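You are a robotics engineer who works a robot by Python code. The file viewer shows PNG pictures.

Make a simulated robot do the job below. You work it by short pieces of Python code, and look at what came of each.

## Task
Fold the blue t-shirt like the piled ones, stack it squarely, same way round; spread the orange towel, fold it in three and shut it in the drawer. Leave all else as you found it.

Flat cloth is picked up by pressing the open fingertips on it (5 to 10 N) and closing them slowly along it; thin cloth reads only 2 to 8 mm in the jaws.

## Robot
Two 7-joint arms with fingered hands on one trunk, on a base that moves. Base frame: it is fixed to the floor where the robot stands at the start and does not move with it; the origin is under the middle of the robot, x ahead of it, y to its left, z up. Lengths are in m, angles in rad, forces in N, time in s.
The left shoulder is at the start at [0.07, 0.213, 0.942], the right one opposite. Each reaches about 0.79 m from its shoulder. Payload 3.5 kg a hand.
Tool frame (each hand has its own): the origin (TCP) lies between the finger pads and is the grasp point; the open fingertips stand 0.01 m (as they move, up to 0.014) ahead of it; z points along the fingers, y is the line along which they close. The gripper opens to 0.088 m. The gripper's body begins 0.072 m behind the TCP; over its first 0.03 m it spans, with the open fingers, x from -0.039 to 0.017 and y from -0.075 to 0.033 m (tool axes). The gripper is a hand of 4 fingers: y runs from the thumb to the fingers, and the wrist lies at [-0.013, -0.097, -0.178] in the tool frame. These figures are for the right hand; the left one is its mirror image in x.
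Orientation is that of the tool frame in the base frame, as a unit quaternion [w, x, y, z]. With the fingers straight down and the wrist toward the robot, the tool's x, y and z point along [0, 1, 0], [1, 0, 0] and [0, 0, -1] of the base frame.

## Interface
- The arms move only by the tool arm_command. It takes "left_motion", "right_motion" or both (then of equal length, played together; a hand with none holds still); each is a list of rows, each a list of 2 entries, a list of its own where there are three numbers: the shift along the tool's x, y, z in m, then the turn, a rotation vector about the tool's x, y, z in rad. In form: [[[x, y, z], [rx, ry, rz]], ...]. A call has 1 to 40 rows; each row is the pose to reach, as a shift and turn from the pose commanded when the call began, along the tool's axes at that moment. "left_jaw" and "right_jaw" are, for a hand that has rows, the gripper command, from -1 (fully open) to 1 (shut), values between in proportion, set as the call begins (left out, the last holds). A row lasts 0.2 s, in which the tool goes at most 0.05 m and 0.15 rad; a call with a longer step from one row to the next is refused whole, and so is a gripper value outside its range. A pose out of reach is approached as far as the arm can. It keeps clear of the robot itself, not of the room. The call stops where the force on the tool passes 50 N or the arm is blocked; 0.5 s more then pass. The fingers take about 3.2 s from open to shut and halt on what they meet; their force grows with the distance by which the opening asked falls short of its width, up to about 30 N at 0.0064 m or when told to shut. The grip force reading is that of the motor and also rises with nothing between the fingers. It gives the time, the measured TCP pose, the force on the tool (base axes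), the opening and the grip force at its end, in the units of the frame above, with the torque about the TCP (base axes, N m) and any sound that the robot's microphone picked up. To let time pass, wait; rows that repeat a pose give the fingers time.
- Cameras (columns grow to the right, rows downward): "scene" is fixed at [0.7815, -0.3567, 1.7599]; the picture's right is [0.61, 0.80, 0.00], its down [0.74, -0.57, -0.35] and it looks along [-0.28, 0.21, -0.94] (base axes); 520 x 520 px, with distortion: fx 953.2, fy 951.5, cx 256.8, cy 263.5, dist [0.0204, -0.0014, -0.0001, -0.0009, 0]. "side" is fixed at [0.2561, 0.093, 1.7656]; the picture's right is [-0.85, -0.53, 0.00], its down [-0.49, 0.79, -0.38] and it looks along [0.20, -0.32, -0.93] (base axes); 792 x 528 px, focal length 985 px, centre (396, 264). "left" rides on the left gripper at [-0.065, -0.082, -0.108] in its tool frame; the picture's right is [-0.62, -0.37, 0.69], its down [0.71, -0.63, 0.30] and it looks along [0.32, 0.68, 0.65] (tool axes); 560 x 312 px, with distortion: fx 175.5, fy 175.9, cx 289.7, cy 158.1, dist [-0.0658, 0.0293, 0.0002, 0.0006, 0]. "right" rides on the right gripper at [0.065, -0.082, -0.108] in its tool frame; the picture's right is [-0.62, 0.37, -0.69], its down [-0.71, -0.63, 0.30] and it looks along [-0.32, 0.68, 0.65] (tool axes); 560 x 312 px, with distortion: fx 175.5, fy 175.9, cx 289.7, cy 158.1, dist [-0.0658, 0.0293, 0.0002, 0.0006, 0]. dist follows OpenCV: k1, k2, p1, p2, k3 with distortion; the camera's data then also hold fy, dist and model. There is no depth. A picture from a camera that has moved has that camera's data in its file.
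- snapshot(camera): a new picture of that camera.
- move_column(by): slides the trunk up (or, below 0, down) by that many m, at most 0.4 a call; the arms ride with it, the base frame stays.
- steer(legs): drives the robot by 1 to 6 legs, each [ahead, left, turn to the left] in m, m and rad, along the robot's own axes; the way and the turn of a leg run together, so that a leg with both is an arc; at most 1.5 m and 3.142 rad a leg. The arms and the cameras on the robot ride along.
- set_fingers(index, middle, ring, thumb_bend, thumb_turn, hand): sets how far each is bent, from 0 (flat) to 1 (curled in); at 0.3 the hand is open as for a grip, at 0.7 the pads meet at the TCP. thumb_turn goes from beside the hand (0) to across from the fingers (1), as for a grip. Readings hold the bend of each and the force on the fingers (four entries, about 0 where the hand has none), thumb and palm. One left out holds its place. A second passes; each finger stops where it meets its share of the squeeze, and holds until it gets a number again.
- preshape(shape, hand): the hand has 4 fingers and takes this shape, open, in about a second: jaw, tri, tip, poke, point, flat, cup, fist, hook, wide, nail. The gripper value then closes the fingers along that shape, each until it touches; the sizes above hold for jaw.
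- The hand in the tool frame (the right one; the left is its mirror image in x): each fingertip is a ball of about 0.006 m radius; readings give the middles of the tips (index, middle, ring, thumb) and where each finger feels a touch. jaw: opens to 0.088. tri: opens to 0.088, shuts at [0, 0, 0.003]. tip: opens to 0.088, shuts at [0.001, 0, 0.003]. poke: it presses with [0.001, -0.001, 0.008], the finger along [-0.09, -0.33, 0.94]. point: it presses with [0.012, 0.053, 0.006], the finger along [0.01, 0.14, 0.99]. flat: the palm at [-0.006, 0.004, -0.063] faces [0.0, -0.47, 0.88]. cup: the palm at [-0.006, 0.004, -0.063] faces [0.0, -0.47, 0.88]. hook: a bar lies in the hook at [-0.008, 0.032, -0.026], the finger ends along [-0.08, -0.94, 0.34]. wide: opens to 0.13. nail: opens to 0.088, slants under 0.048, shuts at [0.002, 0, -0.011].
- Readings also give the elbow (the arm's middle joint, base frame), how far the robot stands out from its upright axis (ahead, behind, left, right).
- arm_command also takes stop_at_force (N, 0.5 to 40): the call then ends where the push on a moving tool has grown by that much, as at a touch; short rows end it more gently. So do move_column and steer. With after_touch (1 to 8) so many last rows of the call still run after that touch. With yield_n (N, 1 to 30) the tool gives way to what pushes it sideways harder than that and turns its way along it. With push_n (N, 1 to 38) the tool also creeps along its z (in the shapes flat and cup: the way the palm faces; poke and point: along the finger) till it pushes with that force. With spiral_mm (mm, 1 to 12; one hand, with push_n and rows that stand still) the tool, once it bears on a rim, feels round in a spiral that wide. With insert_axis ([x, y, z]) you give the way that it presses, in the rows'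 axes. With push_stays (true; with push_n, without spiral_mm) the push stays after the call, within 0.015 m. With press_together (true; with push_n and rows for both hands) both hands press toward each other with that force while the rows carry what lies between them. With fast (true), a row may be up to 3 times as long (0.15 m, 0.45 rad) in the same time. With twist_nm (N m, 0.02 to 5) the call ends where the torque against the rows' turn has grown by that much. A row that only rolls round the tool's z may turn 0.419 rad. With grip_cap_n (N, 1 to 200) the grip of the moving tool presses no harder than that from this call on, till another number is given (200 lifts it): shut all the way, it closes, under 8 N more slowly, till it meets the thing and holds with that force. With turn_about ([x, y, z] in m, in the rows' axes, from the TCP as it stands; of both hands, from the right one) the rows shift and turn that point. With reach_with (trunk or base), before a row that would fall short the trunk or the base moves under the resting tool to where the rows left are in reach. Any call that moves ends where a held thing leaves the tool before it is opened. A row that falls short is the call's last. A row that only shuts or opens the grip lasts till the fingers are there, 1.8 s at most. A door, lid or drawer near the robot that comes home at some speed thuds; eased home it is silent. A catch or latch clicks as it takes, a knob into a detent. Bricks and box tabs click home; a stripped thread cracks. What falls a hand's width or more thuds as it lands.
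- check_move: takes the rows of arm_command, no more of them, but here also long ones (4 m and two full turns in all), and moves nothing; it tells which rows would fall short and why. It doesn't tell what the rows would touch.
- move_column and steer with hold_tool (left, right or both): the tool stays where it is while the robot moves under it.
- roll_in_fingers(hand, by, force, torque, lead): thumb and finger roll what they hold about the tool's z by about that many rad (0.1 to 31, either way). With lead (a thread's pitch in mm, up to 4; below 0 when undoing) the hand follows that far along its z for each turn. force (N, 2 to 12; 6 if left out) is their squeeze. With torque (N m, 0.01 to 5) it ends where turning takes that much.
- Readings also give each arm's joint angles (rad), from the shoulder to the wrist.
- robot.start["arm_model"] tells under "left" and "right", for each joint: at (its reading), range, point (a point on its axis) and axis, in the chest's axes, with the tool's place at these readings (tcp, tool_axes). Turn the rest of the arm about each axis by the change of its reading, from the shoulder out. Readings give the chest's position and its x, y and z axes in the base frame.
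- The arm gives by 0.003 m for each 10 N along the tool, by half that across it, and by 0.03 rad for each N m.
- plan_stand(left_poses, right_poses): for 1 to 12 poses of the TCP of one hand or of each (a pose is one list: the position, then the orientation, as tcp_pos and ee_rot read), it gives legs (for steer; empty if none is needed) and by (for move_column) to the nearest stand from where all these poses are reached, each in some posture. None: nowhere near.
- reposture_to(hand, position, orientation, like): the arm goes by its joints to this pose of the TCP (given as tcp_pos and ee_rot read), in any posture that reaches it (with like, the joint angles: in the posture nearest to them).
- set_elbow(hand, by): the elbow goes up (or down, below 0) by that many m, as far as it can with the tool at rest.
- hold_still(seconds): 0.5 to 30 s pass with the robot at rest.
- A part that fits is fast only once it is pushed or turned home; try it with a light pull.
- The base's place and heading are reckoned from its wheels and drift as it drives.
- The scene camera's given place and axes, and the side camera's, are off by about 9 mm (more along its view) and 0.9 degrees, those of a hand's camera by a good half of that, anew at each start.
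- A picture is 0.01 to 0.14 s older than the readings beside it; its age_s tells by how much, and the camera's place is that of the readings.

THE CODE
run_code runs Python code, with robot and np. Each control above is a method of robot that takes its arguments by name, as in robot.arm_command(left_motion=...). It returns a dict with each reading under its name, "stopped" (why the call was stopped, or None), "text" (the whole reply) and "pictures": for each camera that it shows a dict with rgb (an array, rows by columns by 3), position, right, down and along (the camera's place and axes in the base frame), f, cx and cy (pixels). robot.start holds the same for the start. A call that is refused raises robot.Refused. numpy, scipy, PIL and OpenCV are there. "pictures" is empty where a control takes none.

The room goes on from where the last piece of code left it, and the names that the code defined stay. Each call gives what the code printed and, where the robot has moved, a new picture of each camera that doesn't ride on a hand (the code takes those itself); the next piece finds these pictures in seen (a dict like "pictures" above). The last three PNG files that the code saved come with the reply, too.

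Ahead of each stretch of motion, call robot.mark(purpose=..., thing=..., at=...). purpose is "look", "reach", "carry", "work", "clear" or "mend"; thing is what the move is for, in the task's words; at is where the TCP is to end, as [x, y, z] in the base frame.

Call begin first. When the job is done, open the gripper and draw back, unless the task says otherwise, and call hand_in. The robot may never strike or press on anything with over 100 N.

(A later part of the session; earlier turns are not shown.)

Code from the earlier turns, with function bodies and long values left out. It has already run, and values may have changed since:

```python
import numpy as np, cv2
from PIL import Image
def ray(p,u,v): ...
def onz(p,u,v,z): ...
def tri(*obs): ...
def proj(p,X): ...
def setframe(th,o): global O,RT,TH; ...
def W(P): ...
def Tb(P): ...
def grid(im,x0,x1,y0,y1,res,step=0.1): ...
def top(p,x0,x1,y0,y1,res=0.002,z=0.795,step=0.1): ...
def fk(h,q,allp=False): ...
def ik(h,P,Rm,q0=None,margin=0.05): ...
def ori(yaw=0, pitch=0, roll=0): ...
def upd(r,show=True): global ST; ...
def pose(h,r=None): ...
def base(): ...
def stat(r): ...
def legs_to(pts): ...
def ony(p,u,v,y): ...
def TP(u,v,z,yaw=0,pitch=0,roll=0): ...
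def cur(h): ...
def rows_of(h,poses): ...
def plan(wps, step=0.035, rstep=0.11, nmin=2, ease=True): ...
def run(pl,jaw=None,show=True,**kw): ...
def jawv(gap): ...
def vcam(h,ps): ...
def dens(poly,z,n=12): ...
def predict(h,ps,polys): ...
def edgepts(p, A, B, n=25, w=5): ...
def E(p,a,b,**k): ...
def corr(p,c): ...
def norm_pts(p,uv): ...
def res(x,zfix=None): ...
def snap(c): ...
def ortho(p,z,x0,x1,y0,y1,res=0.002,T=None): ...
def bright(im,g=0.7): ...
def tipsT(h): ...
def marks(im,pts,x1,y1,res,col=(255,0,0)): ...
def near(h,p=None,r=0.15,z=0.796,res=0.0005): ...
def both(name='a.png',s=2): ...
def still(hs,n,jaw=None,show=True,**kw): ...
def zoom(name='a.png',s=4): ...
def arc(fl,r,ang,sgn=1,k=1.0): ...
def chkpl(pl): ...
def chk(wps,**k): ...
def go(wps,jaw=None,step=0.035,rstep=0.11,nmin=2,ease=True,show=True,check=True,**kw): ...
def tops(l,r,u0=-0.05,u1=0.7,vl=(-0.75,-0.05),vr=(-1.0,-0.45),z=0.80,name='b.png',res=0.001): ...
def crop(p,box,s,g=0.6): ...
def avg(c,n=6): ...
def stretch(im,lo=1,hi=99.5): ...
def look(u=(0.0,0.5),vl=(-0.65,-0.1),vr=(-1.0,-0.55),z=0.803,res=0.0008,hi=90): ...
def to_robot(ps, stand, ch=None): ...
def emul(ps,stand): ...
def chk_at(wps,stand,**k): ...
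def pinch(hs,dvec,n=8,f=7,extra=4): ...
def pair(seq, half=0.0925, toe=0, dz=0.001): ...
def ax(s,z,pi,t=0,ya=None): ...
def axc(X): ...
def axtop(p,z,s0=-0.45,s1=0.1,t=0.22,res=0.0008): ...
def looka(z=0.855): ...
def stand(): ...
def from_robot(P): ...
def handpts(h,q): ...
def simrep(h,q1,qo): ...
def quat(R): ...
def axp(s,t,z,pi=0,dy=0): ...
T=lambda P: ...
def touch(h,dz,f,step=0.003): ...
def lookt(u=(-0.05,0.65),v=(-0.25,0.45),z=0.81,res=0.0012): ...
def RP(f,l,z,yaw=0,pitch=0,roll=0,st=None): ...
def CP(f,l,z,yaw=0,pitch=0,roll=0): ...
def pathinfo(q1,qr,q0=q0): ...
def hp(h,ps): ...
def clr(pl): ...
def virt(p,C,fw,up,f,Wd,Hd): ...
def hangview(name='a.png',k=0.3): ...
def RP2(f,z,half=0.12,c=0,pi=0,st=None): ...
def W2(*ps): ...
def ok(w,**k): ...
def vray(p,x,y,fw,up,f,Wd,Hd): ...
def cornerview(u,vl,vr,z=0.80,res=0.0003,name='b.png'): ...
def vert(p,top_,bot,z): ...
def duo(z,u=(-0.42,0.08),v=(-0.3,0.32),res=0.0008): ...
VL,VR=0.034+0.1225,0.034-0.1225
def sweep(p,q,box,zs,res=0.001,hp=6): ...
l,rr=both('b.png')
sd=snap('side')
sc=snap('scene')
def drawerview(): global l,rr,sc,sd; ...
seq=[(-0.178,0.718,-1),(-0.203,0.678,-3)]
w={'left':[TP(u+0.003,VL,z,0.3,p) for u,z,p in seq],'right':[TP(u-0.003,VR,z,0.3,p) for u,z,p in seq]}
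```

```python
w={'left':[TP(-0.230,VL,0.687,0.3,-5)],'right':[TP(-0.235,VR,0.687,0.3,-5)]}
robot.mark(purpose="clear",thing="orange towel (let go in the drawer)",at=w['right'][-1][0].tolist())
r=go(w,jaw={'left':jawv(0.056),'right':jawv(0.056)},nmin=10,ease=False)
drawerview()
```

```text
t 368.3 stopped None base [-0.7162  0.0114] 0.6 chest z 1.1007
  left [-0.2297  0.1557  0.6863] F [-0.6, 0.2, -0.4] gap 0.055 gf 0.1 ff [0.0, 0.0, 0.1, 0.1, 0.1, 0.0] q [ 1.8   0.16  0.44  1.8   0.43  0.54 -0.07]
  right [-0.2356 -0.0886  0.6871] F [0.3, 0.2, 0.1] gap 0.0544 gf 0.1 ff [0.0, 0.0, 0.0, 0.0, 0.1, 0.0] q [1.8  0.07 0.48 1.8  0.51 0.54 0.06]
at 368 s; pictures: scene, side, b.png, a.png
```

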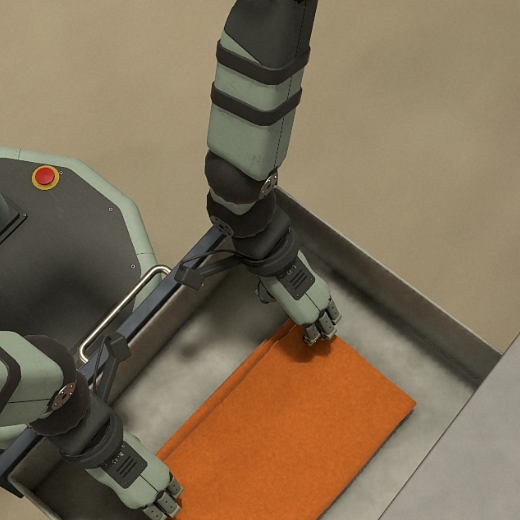

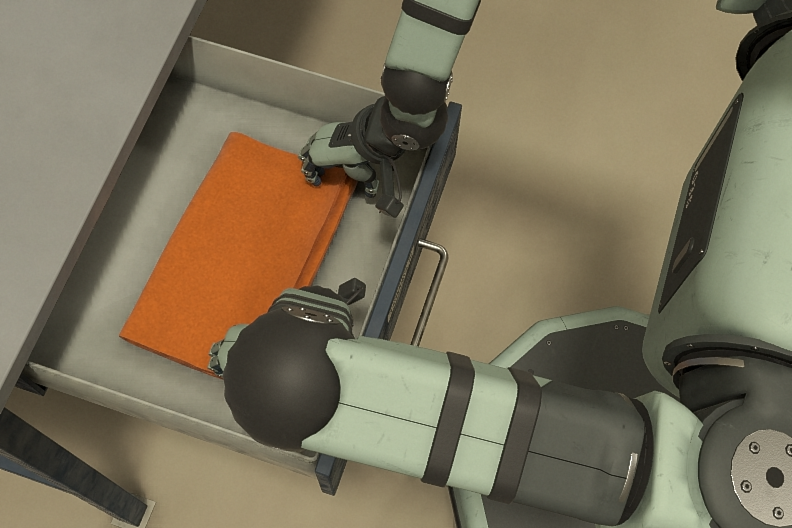

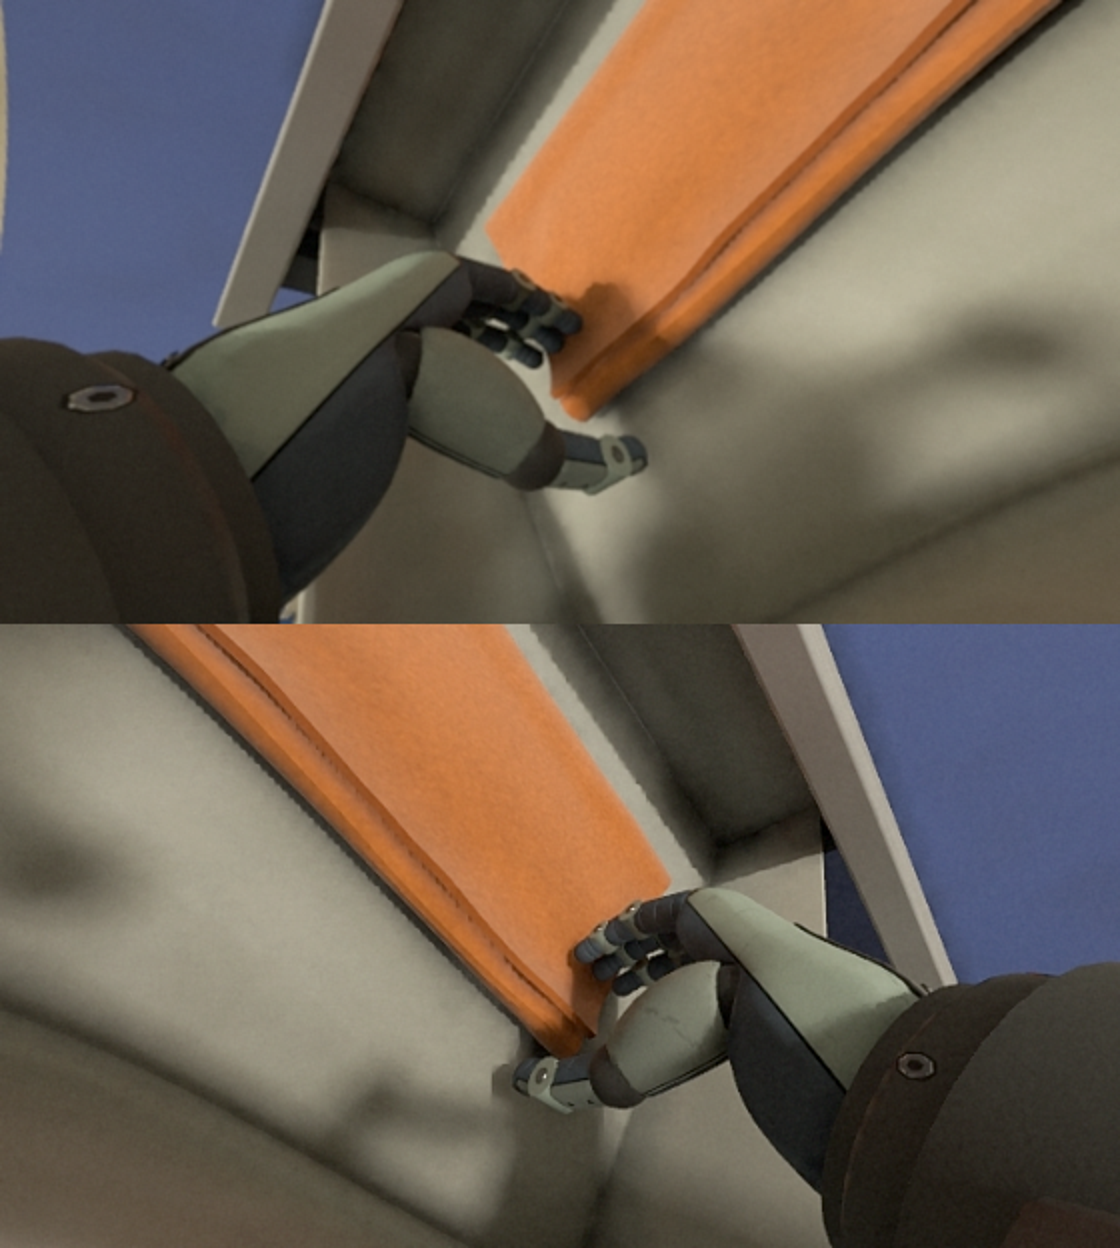

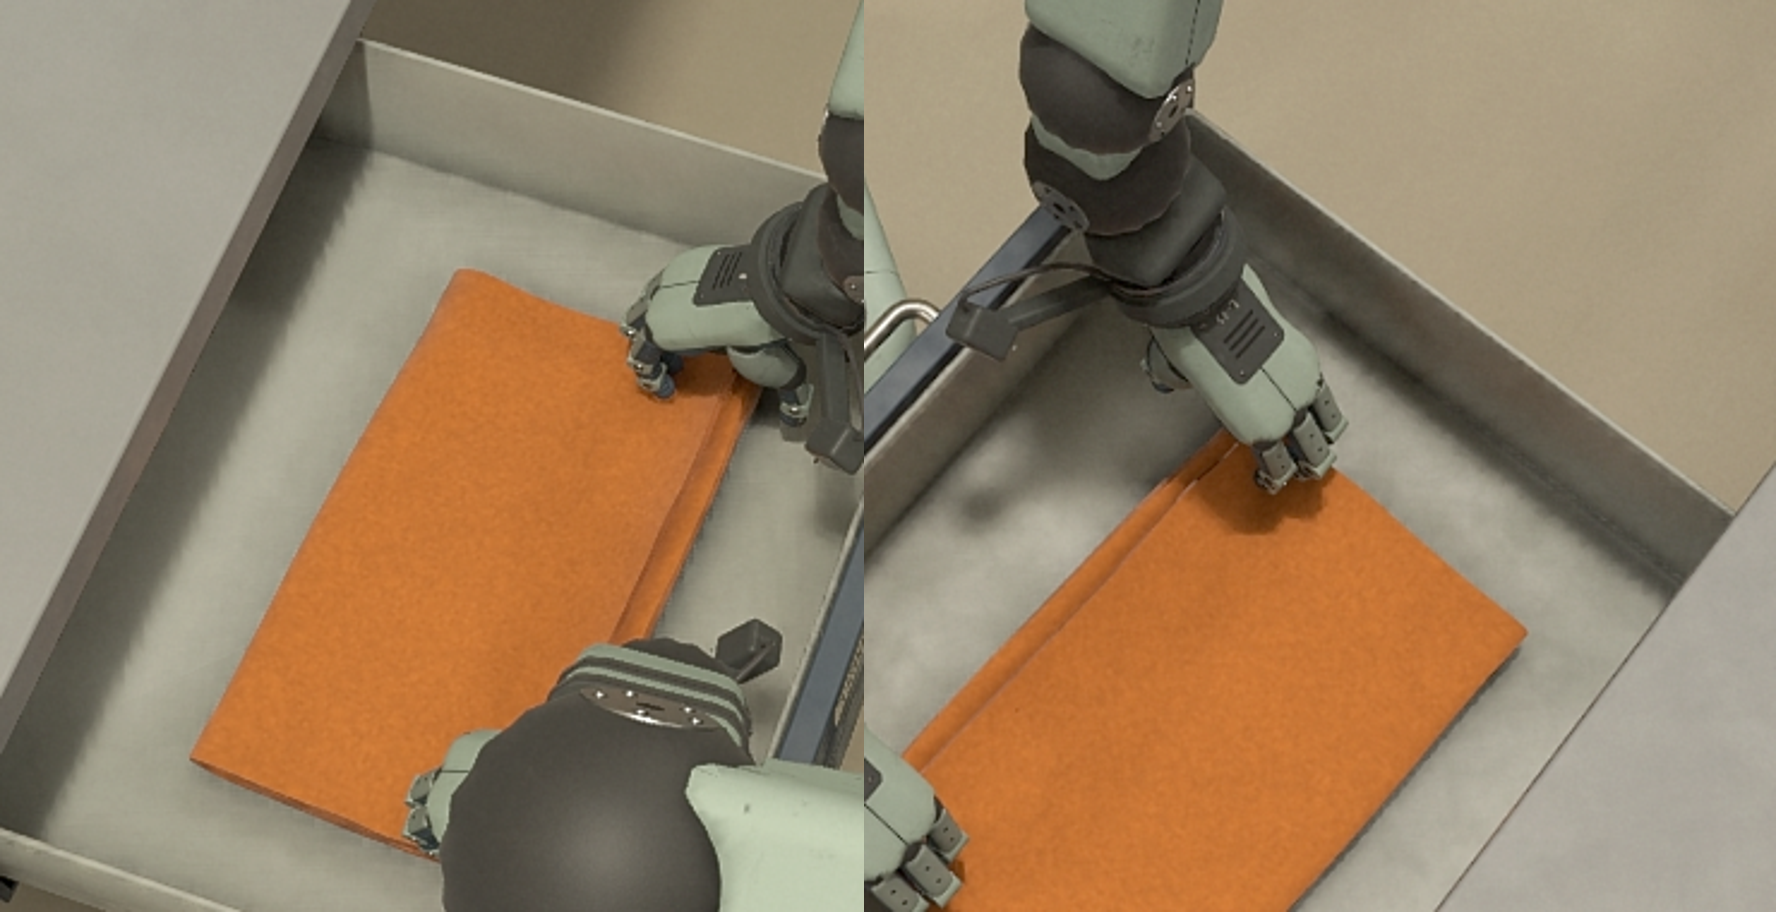

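```python
for a,b in[((160,268),(409,357)),((82,357),(444,250))]:
    X,e=tri((sc,*a),(sd,*b));print(Tb(X),e)
Lp=[TP(-0.228,0.158,0.76,0.3,-5),TP(-0.24,0.20,0.86,0,0),TP(-0.27,0.26,0.91,0,0),TP(-0.28,0.27,0.915,0,0)]
for u0,p1,p2,vv in[(-0.44,5,25,-0.02),(-0.435,0,20,-0.02),(-0.43,0,15,-0.02),(-0.435,-5,20,-0.02)]:
    Rp=[TP(-0.236,VR,0.76,0.3,-5),TP(-0.30,-0.075,0.815,0,-3),TP(u0+0.02,-0.04,0.80,0,p1),TP(u0,vv,0.69,0,p2)]
    print(u0,p1,p2,ok({'left':Lp,'right':Rp})[1][:230])
for f,z,pi in[(0.28,0.69,25),(0.28,0.69,15),(0.3,0.80,0),(0.45,0.68,28),(0.65,0.68,28)]:
    q,e1,e2=ik('right',*CP(f,-0.035,z-1.10,0,pi),q0=[1.5,0.1,0.5,2.0,0.8,0.9,0.4]);print(f,z,pi,round(e1,3),round(e2,3),np.round(q,2))
```

```text
[-0.3694  0.0879  0.6961] [0.0128, 0.0128]
[-0.367  -0.0509  0.6937] [0.0123, 0.0123]
-0.44 5 25 right hand would fall short: row 9, 10, 11, 12, 13, 14 (row 9: joint 4 at its end (1 is at the shoulder); short by 0.02 m and 0.017 rad; the last pose is in reach with the trunk moved by 0.05 m; with reach_with the robot looks for
-0.435 0 20 right hand would fall short: row 9, 10, 11, 12, 13, 14 (row 9: joint 4 at its end (1 is at the shoulder); short by 0.005 m and 0.0 rad; another posture of the arm reaches the last pose; with reach_with the robot looks for a place 
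-0.43 0 15 right hand would fall short: row 10, 11, 12, 13, 14 (row 10: joint 4, 5 at its end (1 is at the shoulder); short by 0.01 m and 0.017 rad; another posture of the arm reaches the last pose; with reach_with the robot looks for a plac
-0.435 -5 20 right hand would fall short: row 11, 12, 13, 14, 15 (row 11: the arm would meet the robot's body; short by 0.017 m and 0.105 rad; another posture of the arm reaches the last pose; with reach_with the robot looks for a place from w
0.28 0.69 25 0.009 0.074 [ 1.17  0.07  0.62  2.15  0.01  1.96 -0.61]
0.28 0.69 15 0.0 0.0 [ 0.94  0.32  1.02  2.19  0.41  1.92 -0.66]
0.3 0.8 0 0.002 0.015 [ 1.98 -0.35  1.    2.46  1.42  0.51  1.26]
0.45 0.68 28 0.0 0.0 [ 1.23  0.14  0.95  1.74  0.95  1.57 -0.  ]
0.65 0.68 28 0.0 0.0 [ 1.43 -0.25  0.3   0.98  0.43  0.71  0.07]
at 368 s; pictures: scene, side
```

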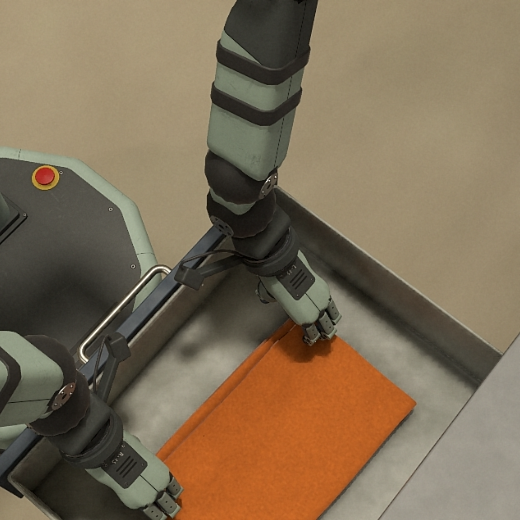

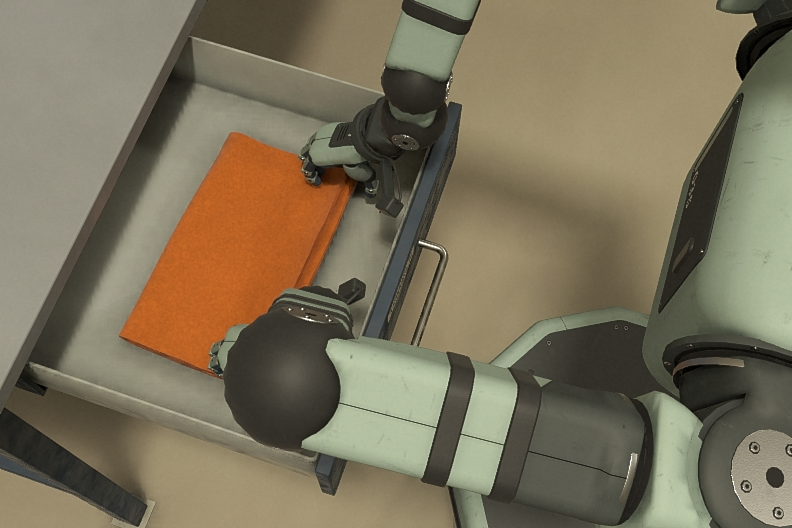

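```python
w={'left':[TP(-0.228,0.158,0.76,0.3,-5),TP(-0.26,0.215,0.85,0,0)],'right':[TP(-0.236,VR,0.76,0.3,-5),TP(-0.27,-0.095,0.815,0,0)]}
robot.mark(purpose="clear",thing="orange towel (hands out of the drawer)",at=w['right'][-1][0].tolist())
r=go(w,step=0.025)
sc,sd=avg('scene',4),avg('side',4)
for st in[(-0.80,0.13,0),(-0.81,0.13,0),(-0.79,0.13,0),(-0.80,0.16,0)]:
  for p0,p1 in[(15,35),(20,40),(10,30)]:
    Rp=[TP(-0.42,0.025,0.79,0,5),TP(-0.432,0.025,0.685,0,p0),TP(-0.25,0.025,0.682,0,(p0+p1)/2),TP(-0.06,0.025,0.682,0,p1)]
    print(st,p0,p1,chk_at({'right':Rp},st)[1][:170])
```

```text
t 370.7 stopped None base [-0.7162  0.0114] 0.6 chest z 1.1012
  left [-0.2602  0.2152  0.8498] F [0.0, -0.1, -0.6] gap 0.055 gf 0.0 ff [0.0, 0.1, 0.0, 0.1, 0.1, 0.0] q [ 2.38  0.45  0.39  2.28  0.51  0.49 -0.13]
  right [-0.2687 -0.0947  0.8153] F [0.4, 0.3, 0.1] gap 0.0544 gf 0.1 ff [0.0, 0.0, 0.0, 0.0, 0.1, 0.0] q [2.2  0.12 0.57 2.22 0.68 0.55 0.28]
(-0.8, 0.13, 0) 15 35 right hand would fall short: row 6, 7, 8, 9, 19 (row 6: the arm would meet the robot's body; short by 0.035 m and 0.052 rad; the last pose is in reach with the trunk move
(-0.8, 0.13, 0) 20 40 right hand would fall short: row 5, 6, 7, 8, 9, 19 (row 5: the arm would meet the robot's body; short by 0.025 m and 0.052 rad; the last pose is in reach with the trunk m
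(-0.8, 0.13, 0) 10 30 every row is in reach
(-0.81, 0.13, 0) 15 35 right hand would fall short: row 6, 7, 8, 19 (row 6: the arm would meet the robot's body; short by 0.021 m and 0.035 rad; the last pose is in reach with the trunk moved b
(-0.81, 0.13, 0) 20 40 right hand would fall short: row 5, 6, 7, 8, 9, 19 (row 5: the arm would meet the robot's body; short by 0.028 m and 0.052 rad; the last pose is in reach with the trunk m
(-0.81, 0.13, 0) 10 30 right hand would fall short: row 19 (row 19: the arm is stretched; short by 0.012 m and 0.017 rad; the last pose is in reach with the trunk moved by -0.15 m; with reach_w
(-0.79, 0.13, 0) 15 35 right hand would fall short: row 5, 6, 7, 8, 9 (row 5: the arm would meet the robot's body; short by 0.019 m and 0.017 rad; another posture of the arm reaches the last po
(-0.79, 0.13, 0) 20 40 right hand would fall short: row 5, 6, 7, 8, 9, 10 (row 5: the arm would meet the robot's body; short by 0.033 m and 0.07 rad; another posture of the arm reaches the last
(-0.79, 0.13, 0) 10 30 right hand would fall short: row 7, 8 (row 7: the arm would meet the robot's body; short by 0.016 m and 0.035 rad; another posture of the arm reaches the last pose; with 
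(-0.8, 0.16, 0) 15 35 right hand would fall short: row 6, 7, 8 (row 6: the arm would meet the robot's body; short by 0.036 m and 0.052 rad; another posture of the arm reaches the last pose; wi
(-0.8, 0.16, 0) 20 40 right hand would fall short: row 5, 6, 7, 8, 9, 10 (row 5: the arm would meet the robot's body; short by 0.016 m and 0.035 rad; the last pose is in reach with the trunk m
(-0.8, 0.16, 0) 10 30 every row is in reach
at 371 s; pictures: scene, side
```

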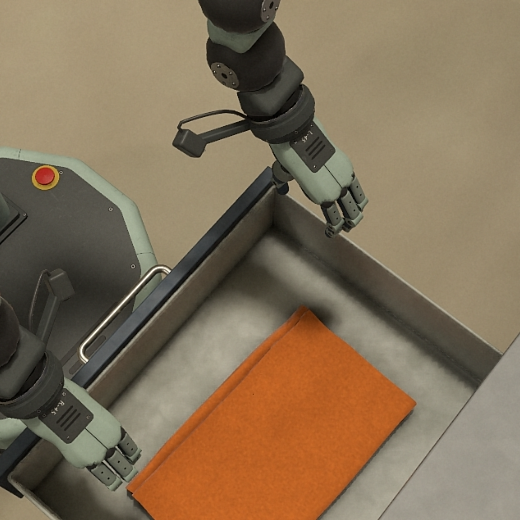

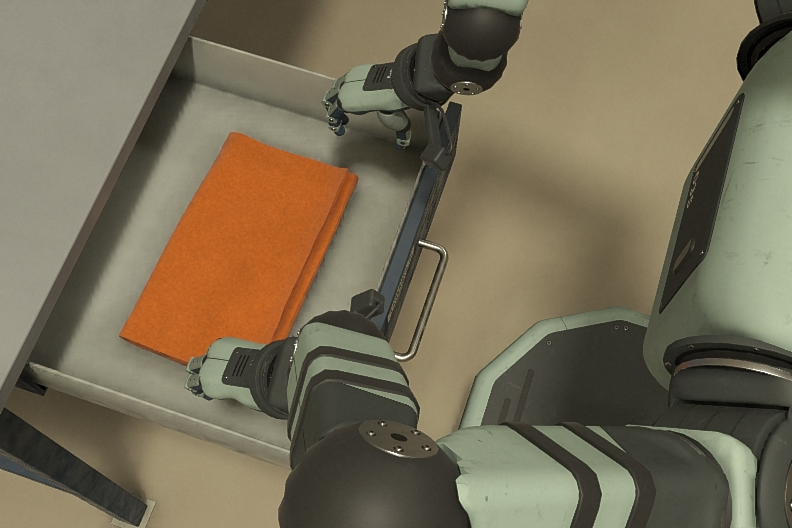

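```python
for st in[(-0.80,0.17,0),(-0.79,0.17,0),(-0.81,0.17,0),(-0.78,0.17,0),(-0.79,0.19,0)]:
  for p0,p1 in[(3,28),(0,35)]:
    Rp=[TP(-0.425,0.035,0.79,0,0),TP(-0.435,0.035,0.678,0,p0),TP(-0.25,0.035,0.676,0,(p0+p1)/2-3),TP(-0.06,0.035,0.676,0,p1)]
    print(st,p0,p1,chk_at({'right':Rp},st)[1][:150])
Image.fromarray(np.hstack([top(sd,-0.36,0.02,-0.22,0.26,0.0007,0.655,0.05),top(sc,-0.36,0.02,-0.22,0.26,0.0007,0.655,0.05)])).save('a.png')
```

```text
(-0.8, 0.17, 0) 3 28 every row is in reach
(-0.8, 0.17, 0) 0 35 every row is in reach
(-0.79, 0.17, 0) 3 28 every row is in reach
(-0.79, 0.17, 0) 0 35 every row is in reach
(-0.81, 0.17, 0) 3 28 right hand would fall short: row 19 (row 19: the arm is stretched; short by 0.011 m and 0.017 rad; the last pose is in reach with the trunk moved by -
(-0.81, 0.17, 0) 0 35 right hand would fall short: row 19 (row 19: the arm is stretched; short by 0.011 m and 0.017 rad; the last pose is in reach with the trunk moved by -
(-0.78, 0.17, 0) 3 28 every row is in reach
(-0.78, 0.17, 0) 0 35 every row is in reach
(-0.79, 0.19, 0) 3 28 every row is in reach
(-0.79, 0.19, 0) 0 35 every row is in reach
at 371 s; pictures: scene, side, a.png
```

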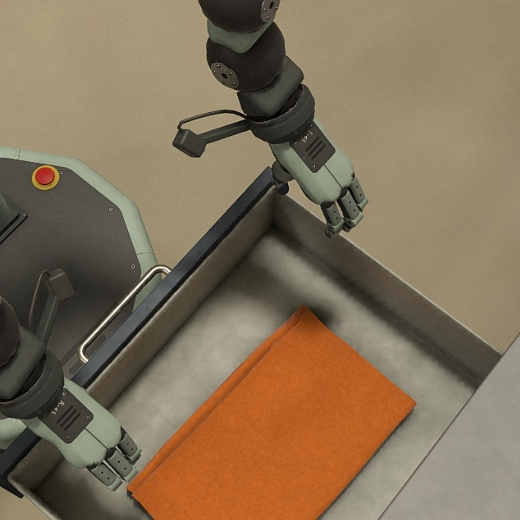

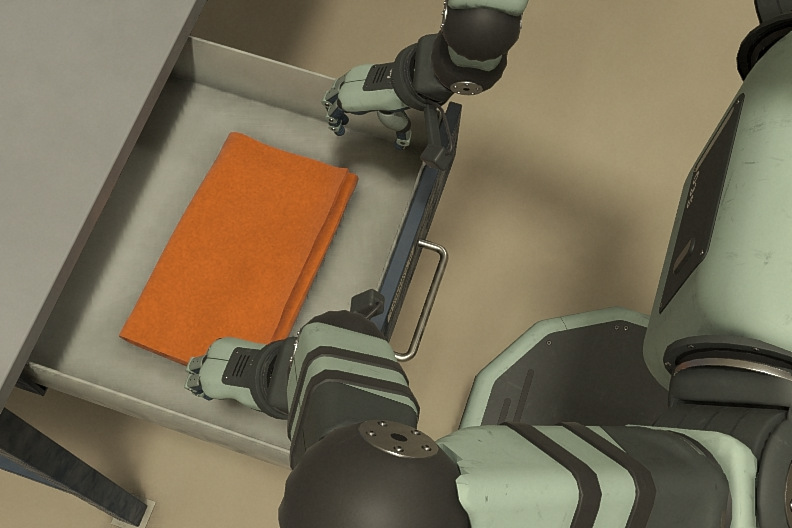

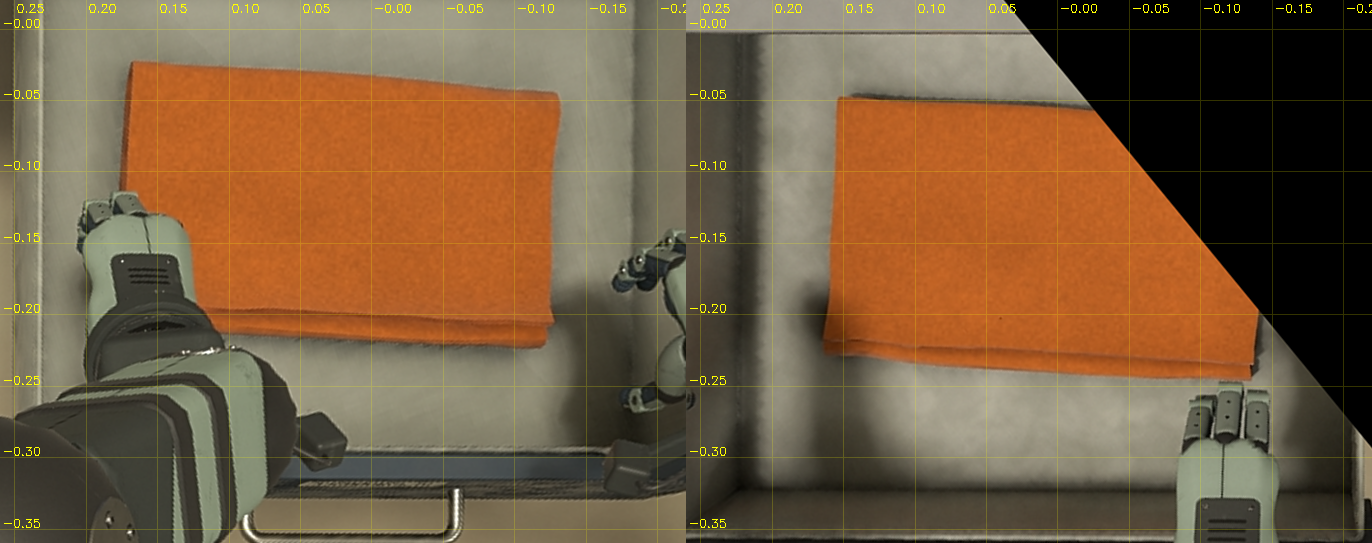

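```python
robot.mark(purpose="reach",thing="drawer (handle)",at=W([-0.43,0.038,0.678]).tolist())
r=upd(robot.steer(legs=legs_to([(-0.79,0.165,0)])))
w={'right':[TP(-0.41,0.045,0.80,0,0),TP(-0.432,0.04,0.76,0,1)]}
r=go(w,jaw={'right':jawv(0.008)},step=0.018,nmin=8)
l,rr=avg('left',3),avg('right',4)
Image.fromarray(np.hstack([top(rr,-0.48,-0.25,-0.1,0.2,0.0005,0.695,0.02),top(rr,-0.48,-0.25,-0.1,0.2,0.0005,0.756,0.02)])).save('b.png')
both()
```

```text
t 372.8 stopped None base [-0.7886  0.163 ] 0.0 chest z 1.1016
  left [-0.3319  0.3601  0.8495] F [-0.6, 0.1, -0.6] gap 0.055 gf 0.0 ff [0.0, 0.0, 0.1, 0.0, 0.0, 0.0] q [ 2.38  0.45  0.38  2.28  0.51  0.49 -0.14]
  right [-0.3442  0.0492  0.8155] F [0.3, 0.4, 0.0] gap 0.0544 gf 0.1 ff [0.0, 0.0, 0.1, 0.0, 0.0, 0.0] q [2.19 0.13 0.58 2.22 0.71 0.55 0.28]
t 374.8 stopped None base [-0.7886  0.163 ] 0.0 chest z 1.1017
  left [-0.3322  0.3607  0.8495] F [-0.7, 0.1, -0.3] gap 0.055 gf 0.2 ff [0.0, 0.0, 0.1, 0.1, 0.0, 0.0] q [ 2.38  0.45  0.38  2.28  0.51  0.49 -0.14]
  right [-0.4317  0.0411  0.7599] F [0.9, -0.1, 0.5] gap 0.0094 gf 0.0 ff [0.1, 0.0, 0.0, 0.0, 0.0, 0.1] q [ 1.98 -0.2   0.5   2.42  0.96  0.9   0.89]
at 375 s; pictures: scene, side, b.png, a.png
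```

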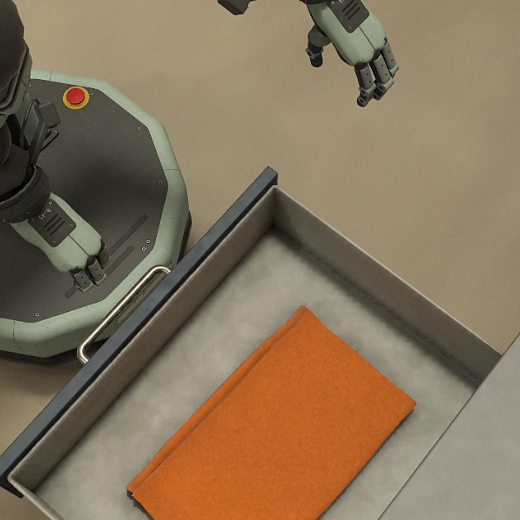

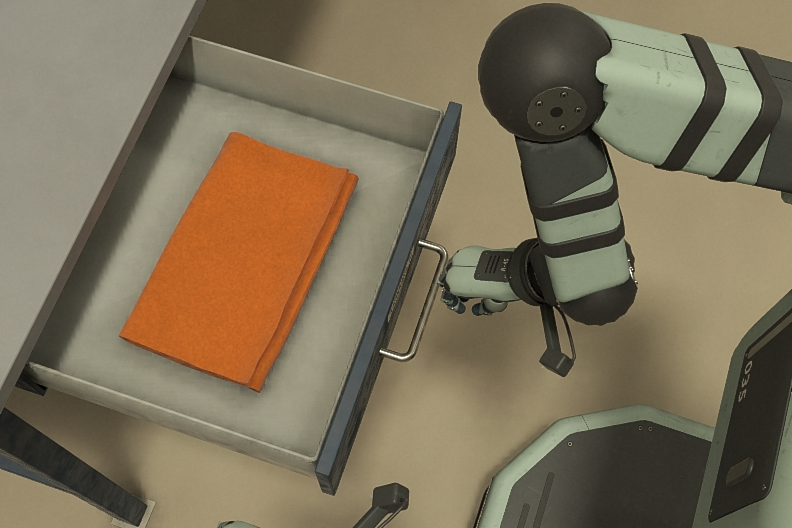

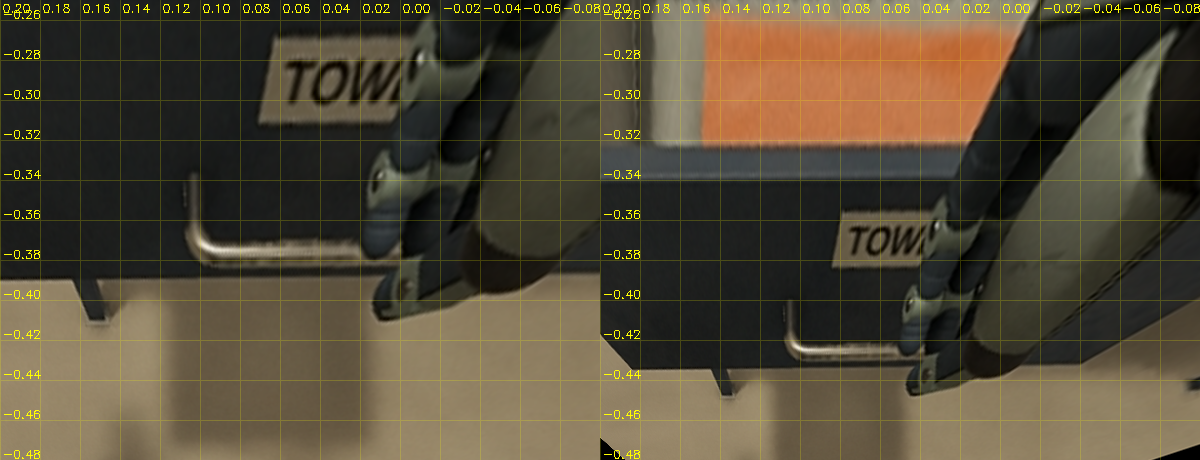

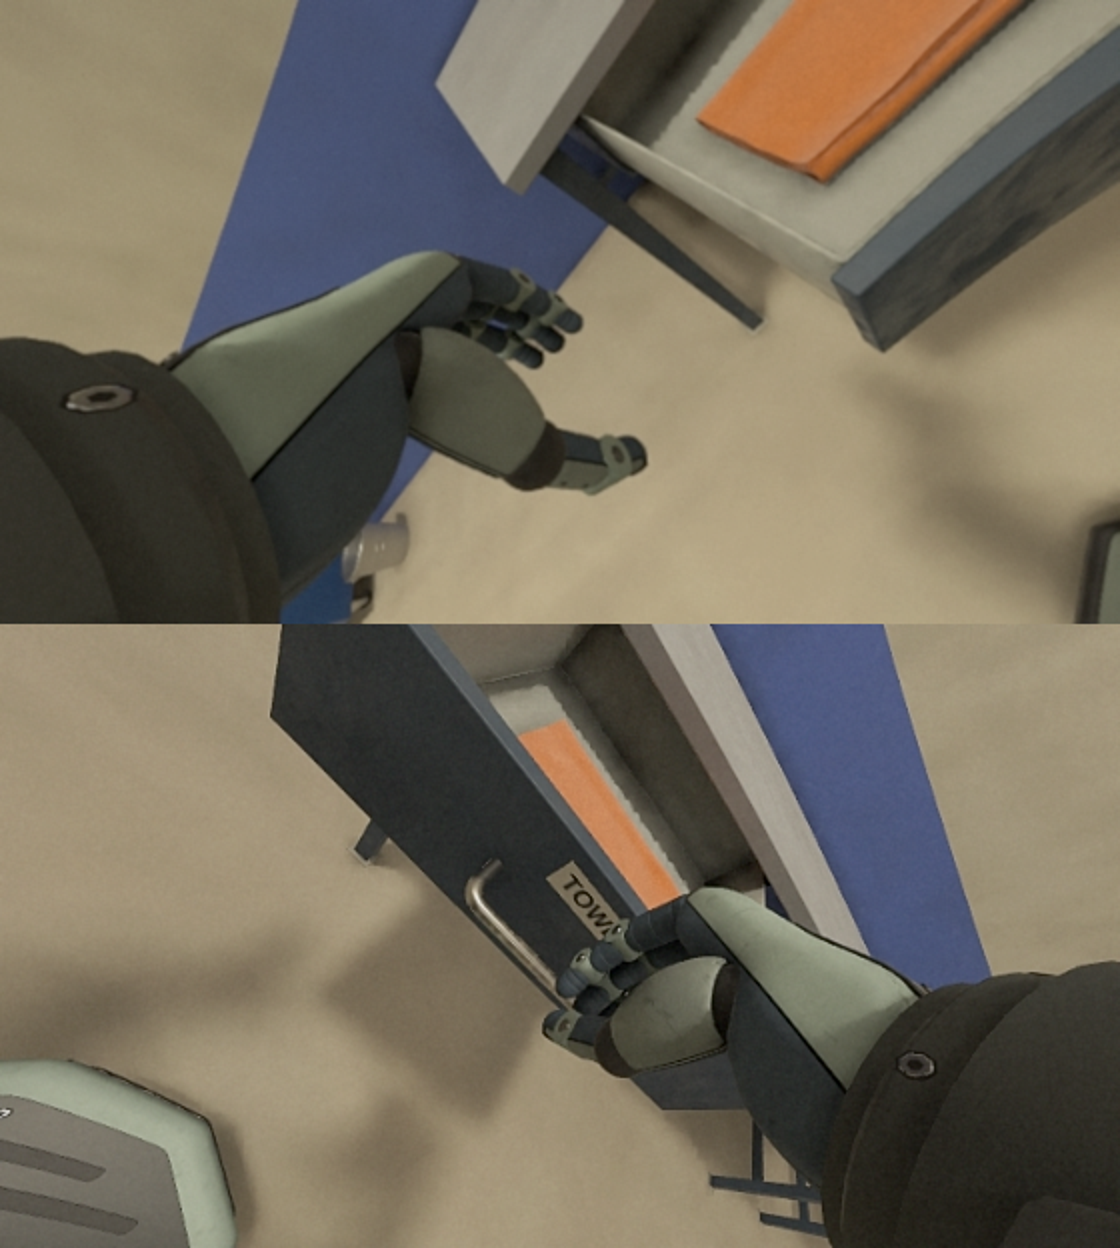

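```python
w={'right':[TP(-0.430,0.04,0.70,0,2),TP(-0.418,0.04,0.676,0,3)]}
robot.mark(purpose="reach",thing="drawer (handle)",at=w['right'][-1][0].tolist())
r=go(w,step=0.022,show=False)
w={'right':[TP(-0.37,0.04,0.675,0,4),TP(-0.26,0.04,0.675,0,11),TP(-0.15,0.04,0.676,0,22)]}
robot.mark(purpose="work",thing="drawer (push it shut)",at=W([-0.08,0.04,0.676]).tolist())
r=go(w,step=0.014)
l,rr=both()
```

```text
t 381.4 stopped None base [-0.7886  0.163 ] 0.0 chest z 1.1013
  left [-0.3323  0.3606  0.8496] F [-0.6, 0.4, -0.2] gap 0.055 gf 0.1 ff [0.0, 0.0, 0.0, 0.0, 0.0, 0.1] q [ 2.38  0.45  0.38  2.28  0.51  0.49 -0.14]
  right [-0.1508  0.0409  0.6762] F [-2.1, -0.1, 0.0] gap 0.009 gf 0.1 ff [0.1, 2.3, 0.0, 0.0, 0.1, 0.1] q [ 1.57 -0.15  0.11  1.24  0.24  0.7   0.14]
at 381 s; pictures: scene, side, a.png
```

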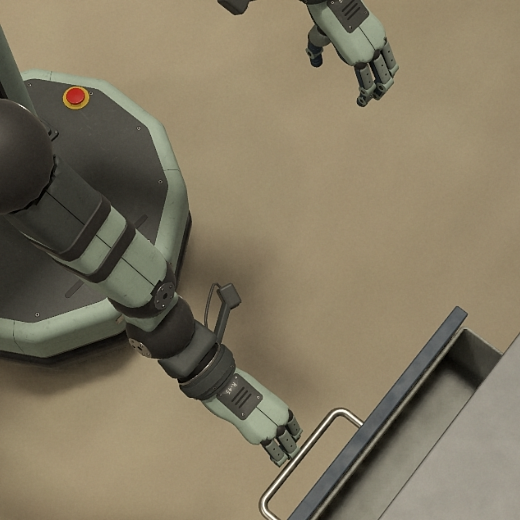

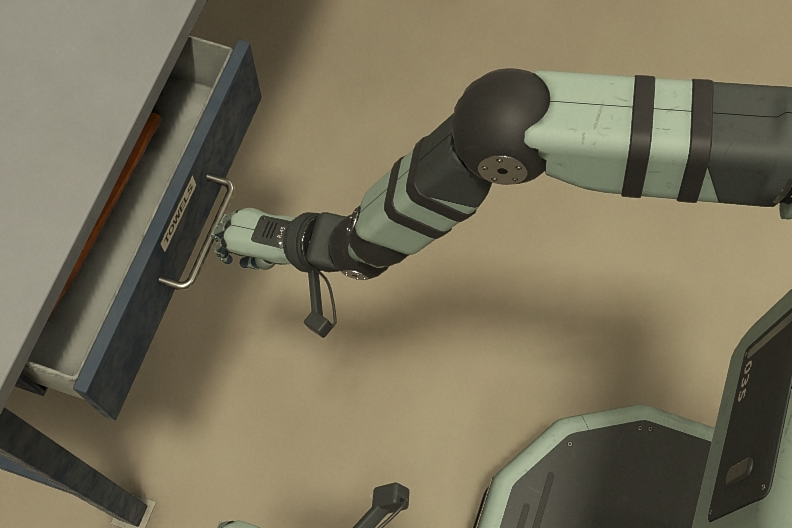

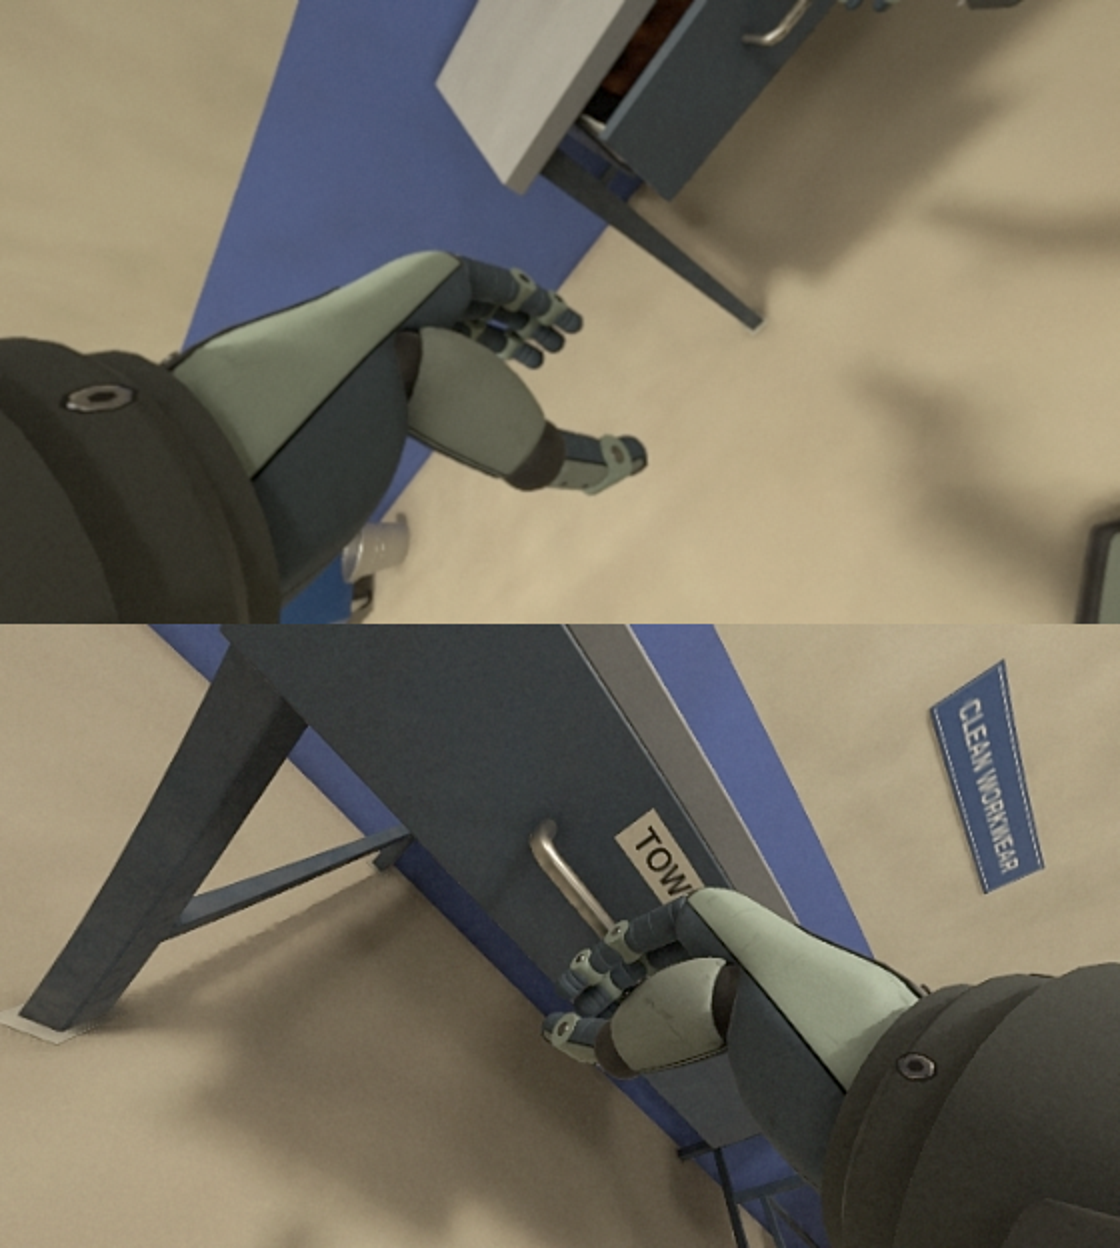

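```python
w={'right':[TP(-0.052,0.04,0.677,0,29)]}
robot.mark(purpose="work",thing="drawer (ease it home)",at=W([-0.07,0.04,0.677]).tolist())
r=go(w,step=0.005,ease=False,stop_at_force=7)
print(r['text'][:400])
l,rr=both()
```

```text
t 385.5 stopped stopped in row 18 (right hand): the force on the tool changed by as much as was asked; the commanded pose now lies on the row's line, as far along as the tool got base [-0.7886  0.163 ] 0.0 chest z 1.1013
  left [-0.3325  0.3606  0.8495] F [-0.4, 0.3, -0.3] gap 0.055 gf 0.1 ff [0.0, 0.0, 0.0, 0.1, 0.0, 0.0] q [ 2.38  0.45  0.38  2.28  0.51  0.49 -0.14]
  right [-0.0726  0.0405  0.6761] F [-3.9, -0.8, -0.3] gap 0.0085 gf 0.0 ff [0.0, 4.1, 0.0, 0.0, 0.0, 0.0] q [ 1.33 -0.15  0.05  0.67  0.18  0.48  0.06]
t: 385.5
left_tcp_pos: [0.3785, 0.0744, 0.8495]
left_ee_rot: [-0.001, 0.624, 0.781, -0.002]
left_force: [-0.4, 0.3, -0.3]
left_ft_torque: [-0.05, -0.07, -0.03]
left_finger_gap: 0.055
left_grip_force: 0.1
left_shape: jaw
left_bend: [0.45, 0.45, 0.44, 0.46, 1.0]
left_finger forces: [0.0, 0.0, 0.0, 0.1, 0.0, 0.0]
left_fingertips: [[-0.0058, 0.0344, 0.0039], [0.0088, 0.0343, 0.0029], [0.0238, 0.0337,
at 385 s; pictures: scene, side, a.png
```

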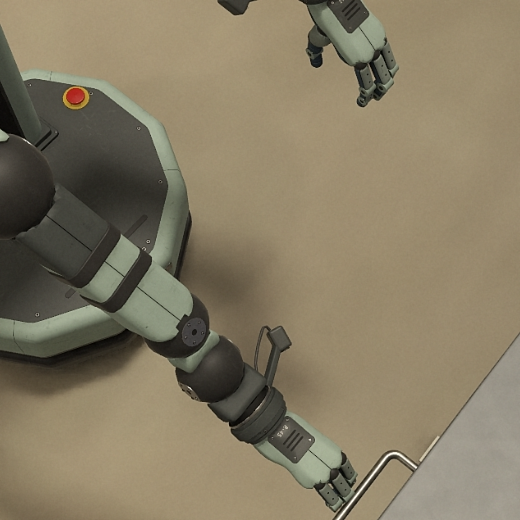

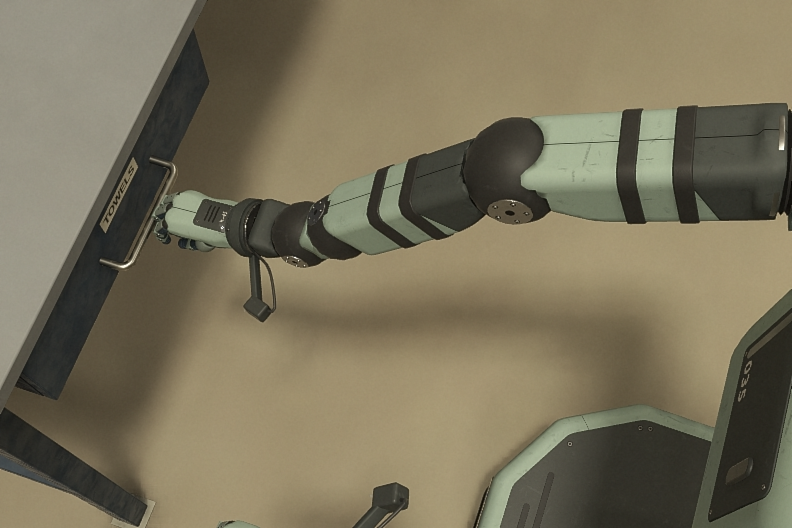

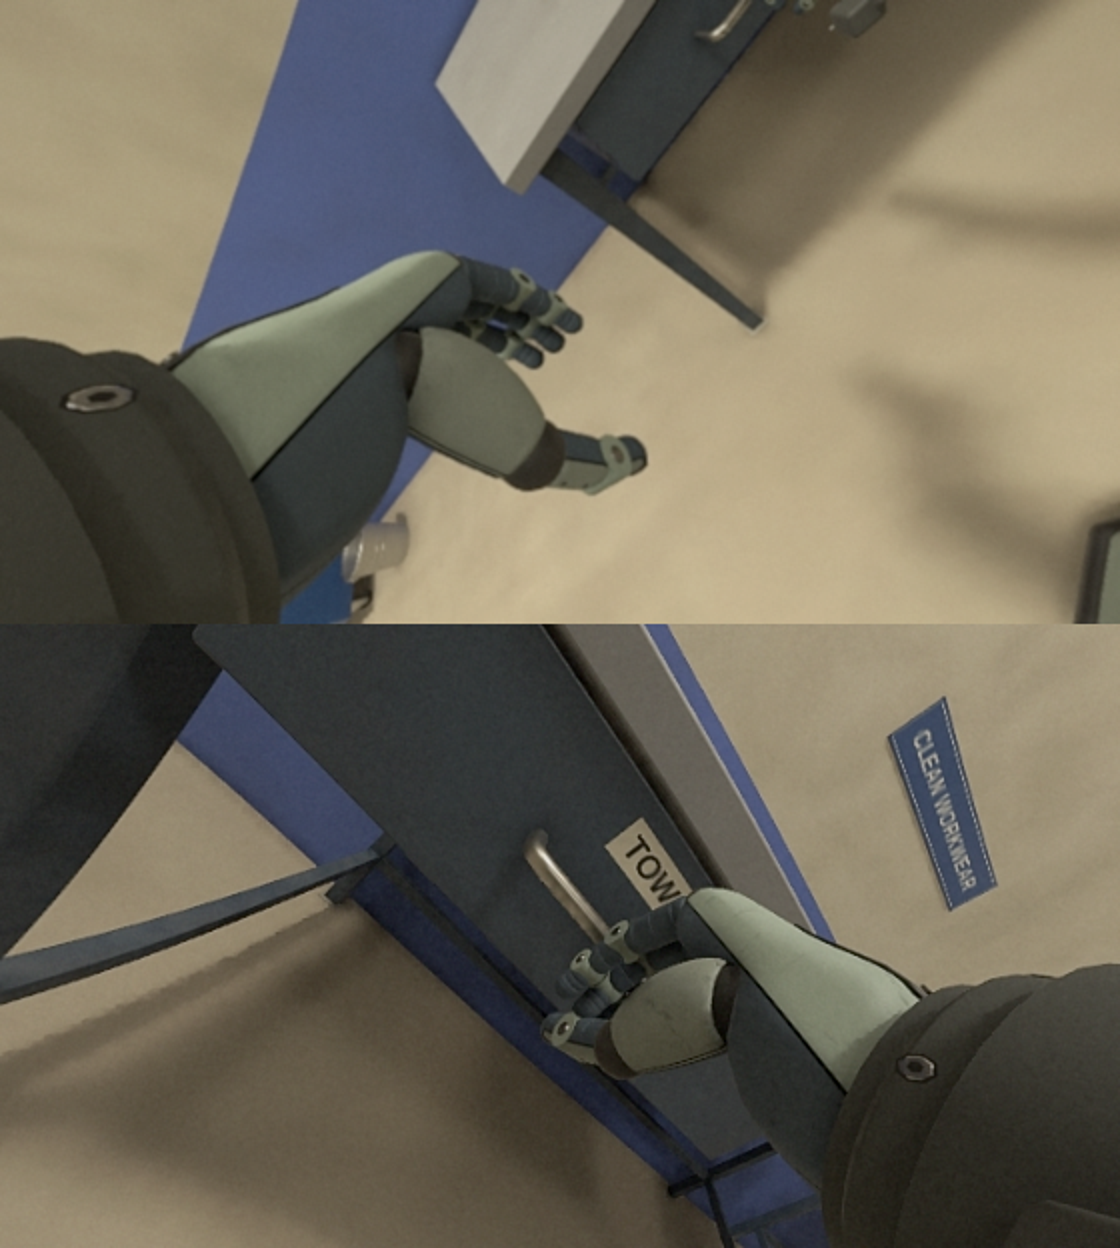

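```python
print([s for s in r['text'].split('\n') if 'sound' in s or 'click' in s or 'thud' in s])
P0=Tb(pose('right')[0]);s0=avg('side',4)
robot.mark(purpose="work",thing="drawer (press it home)",at=W([P0[0]+0.005,P0[1],P0[2]]).tolist())
r=go({'right':[TP(P0[0]+0.012,P0[1],P0[2],0,28)]},step=0.002,ease=False,stop_at_force=12)
print([s for s in r['text'].split('\n') if 'sound' in s or 'click' in s or 'thud' in s])
s1=avg('side',4)
def shift(a,b,box):
    A=np.array(Image.fromarray(a['rgb']).crop(box).convert('L'),np.float32);B=np.array(Image.fromarray(b['rgb']).crop(box).convert('L'),np.float32)
    return cv2.phaseCorrelate(A,B,cv2.createHanningWindow(A.shape[::-1],cv2.CV_32F))
print('panel corner shift px',shift(s0,s1,(170,40,230,110)),shift(s0,s1,(90,235,140,285)))
```

```text
['heard: click']
t 386.9 stopped stopped in row 5 (right hand): the force on the tool changed by as much as was asked; the commanded pose now lies on the row's line, as far along as the tool got base [-0.7886  0.163 ] 0.0 chest z 1.1012
  left [-0.3331  0.3602  0.8501] F [-0.4, 0.3, -0.3] gap 0.055 gf 0.1 ff [0.0, 0.0, 0.0, 0.1, 0.0, 0.0] q [ 2.38  0.45  0.38  2.28  0.51  0.48 -0.14]
  right [-0.0725  0.0392  0.6757] F [-10.9, -4.5, 1.2] gap 0.0085 gf 0.0 ff [0.0, 12.2, 0.0, 0.1, 0.0, 0.1] q [ 1.32 -0.15  0.05  0.65  0.18  0.48  0.06]
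[]
panel corner shift px ((0.04279283635829145, -0.11391257101308838), 0.9350474238395691) ((0.01026232893936907, 0.020958044502535245), 0.9927215450286865)
at 387 s; pictures: scene, side
```

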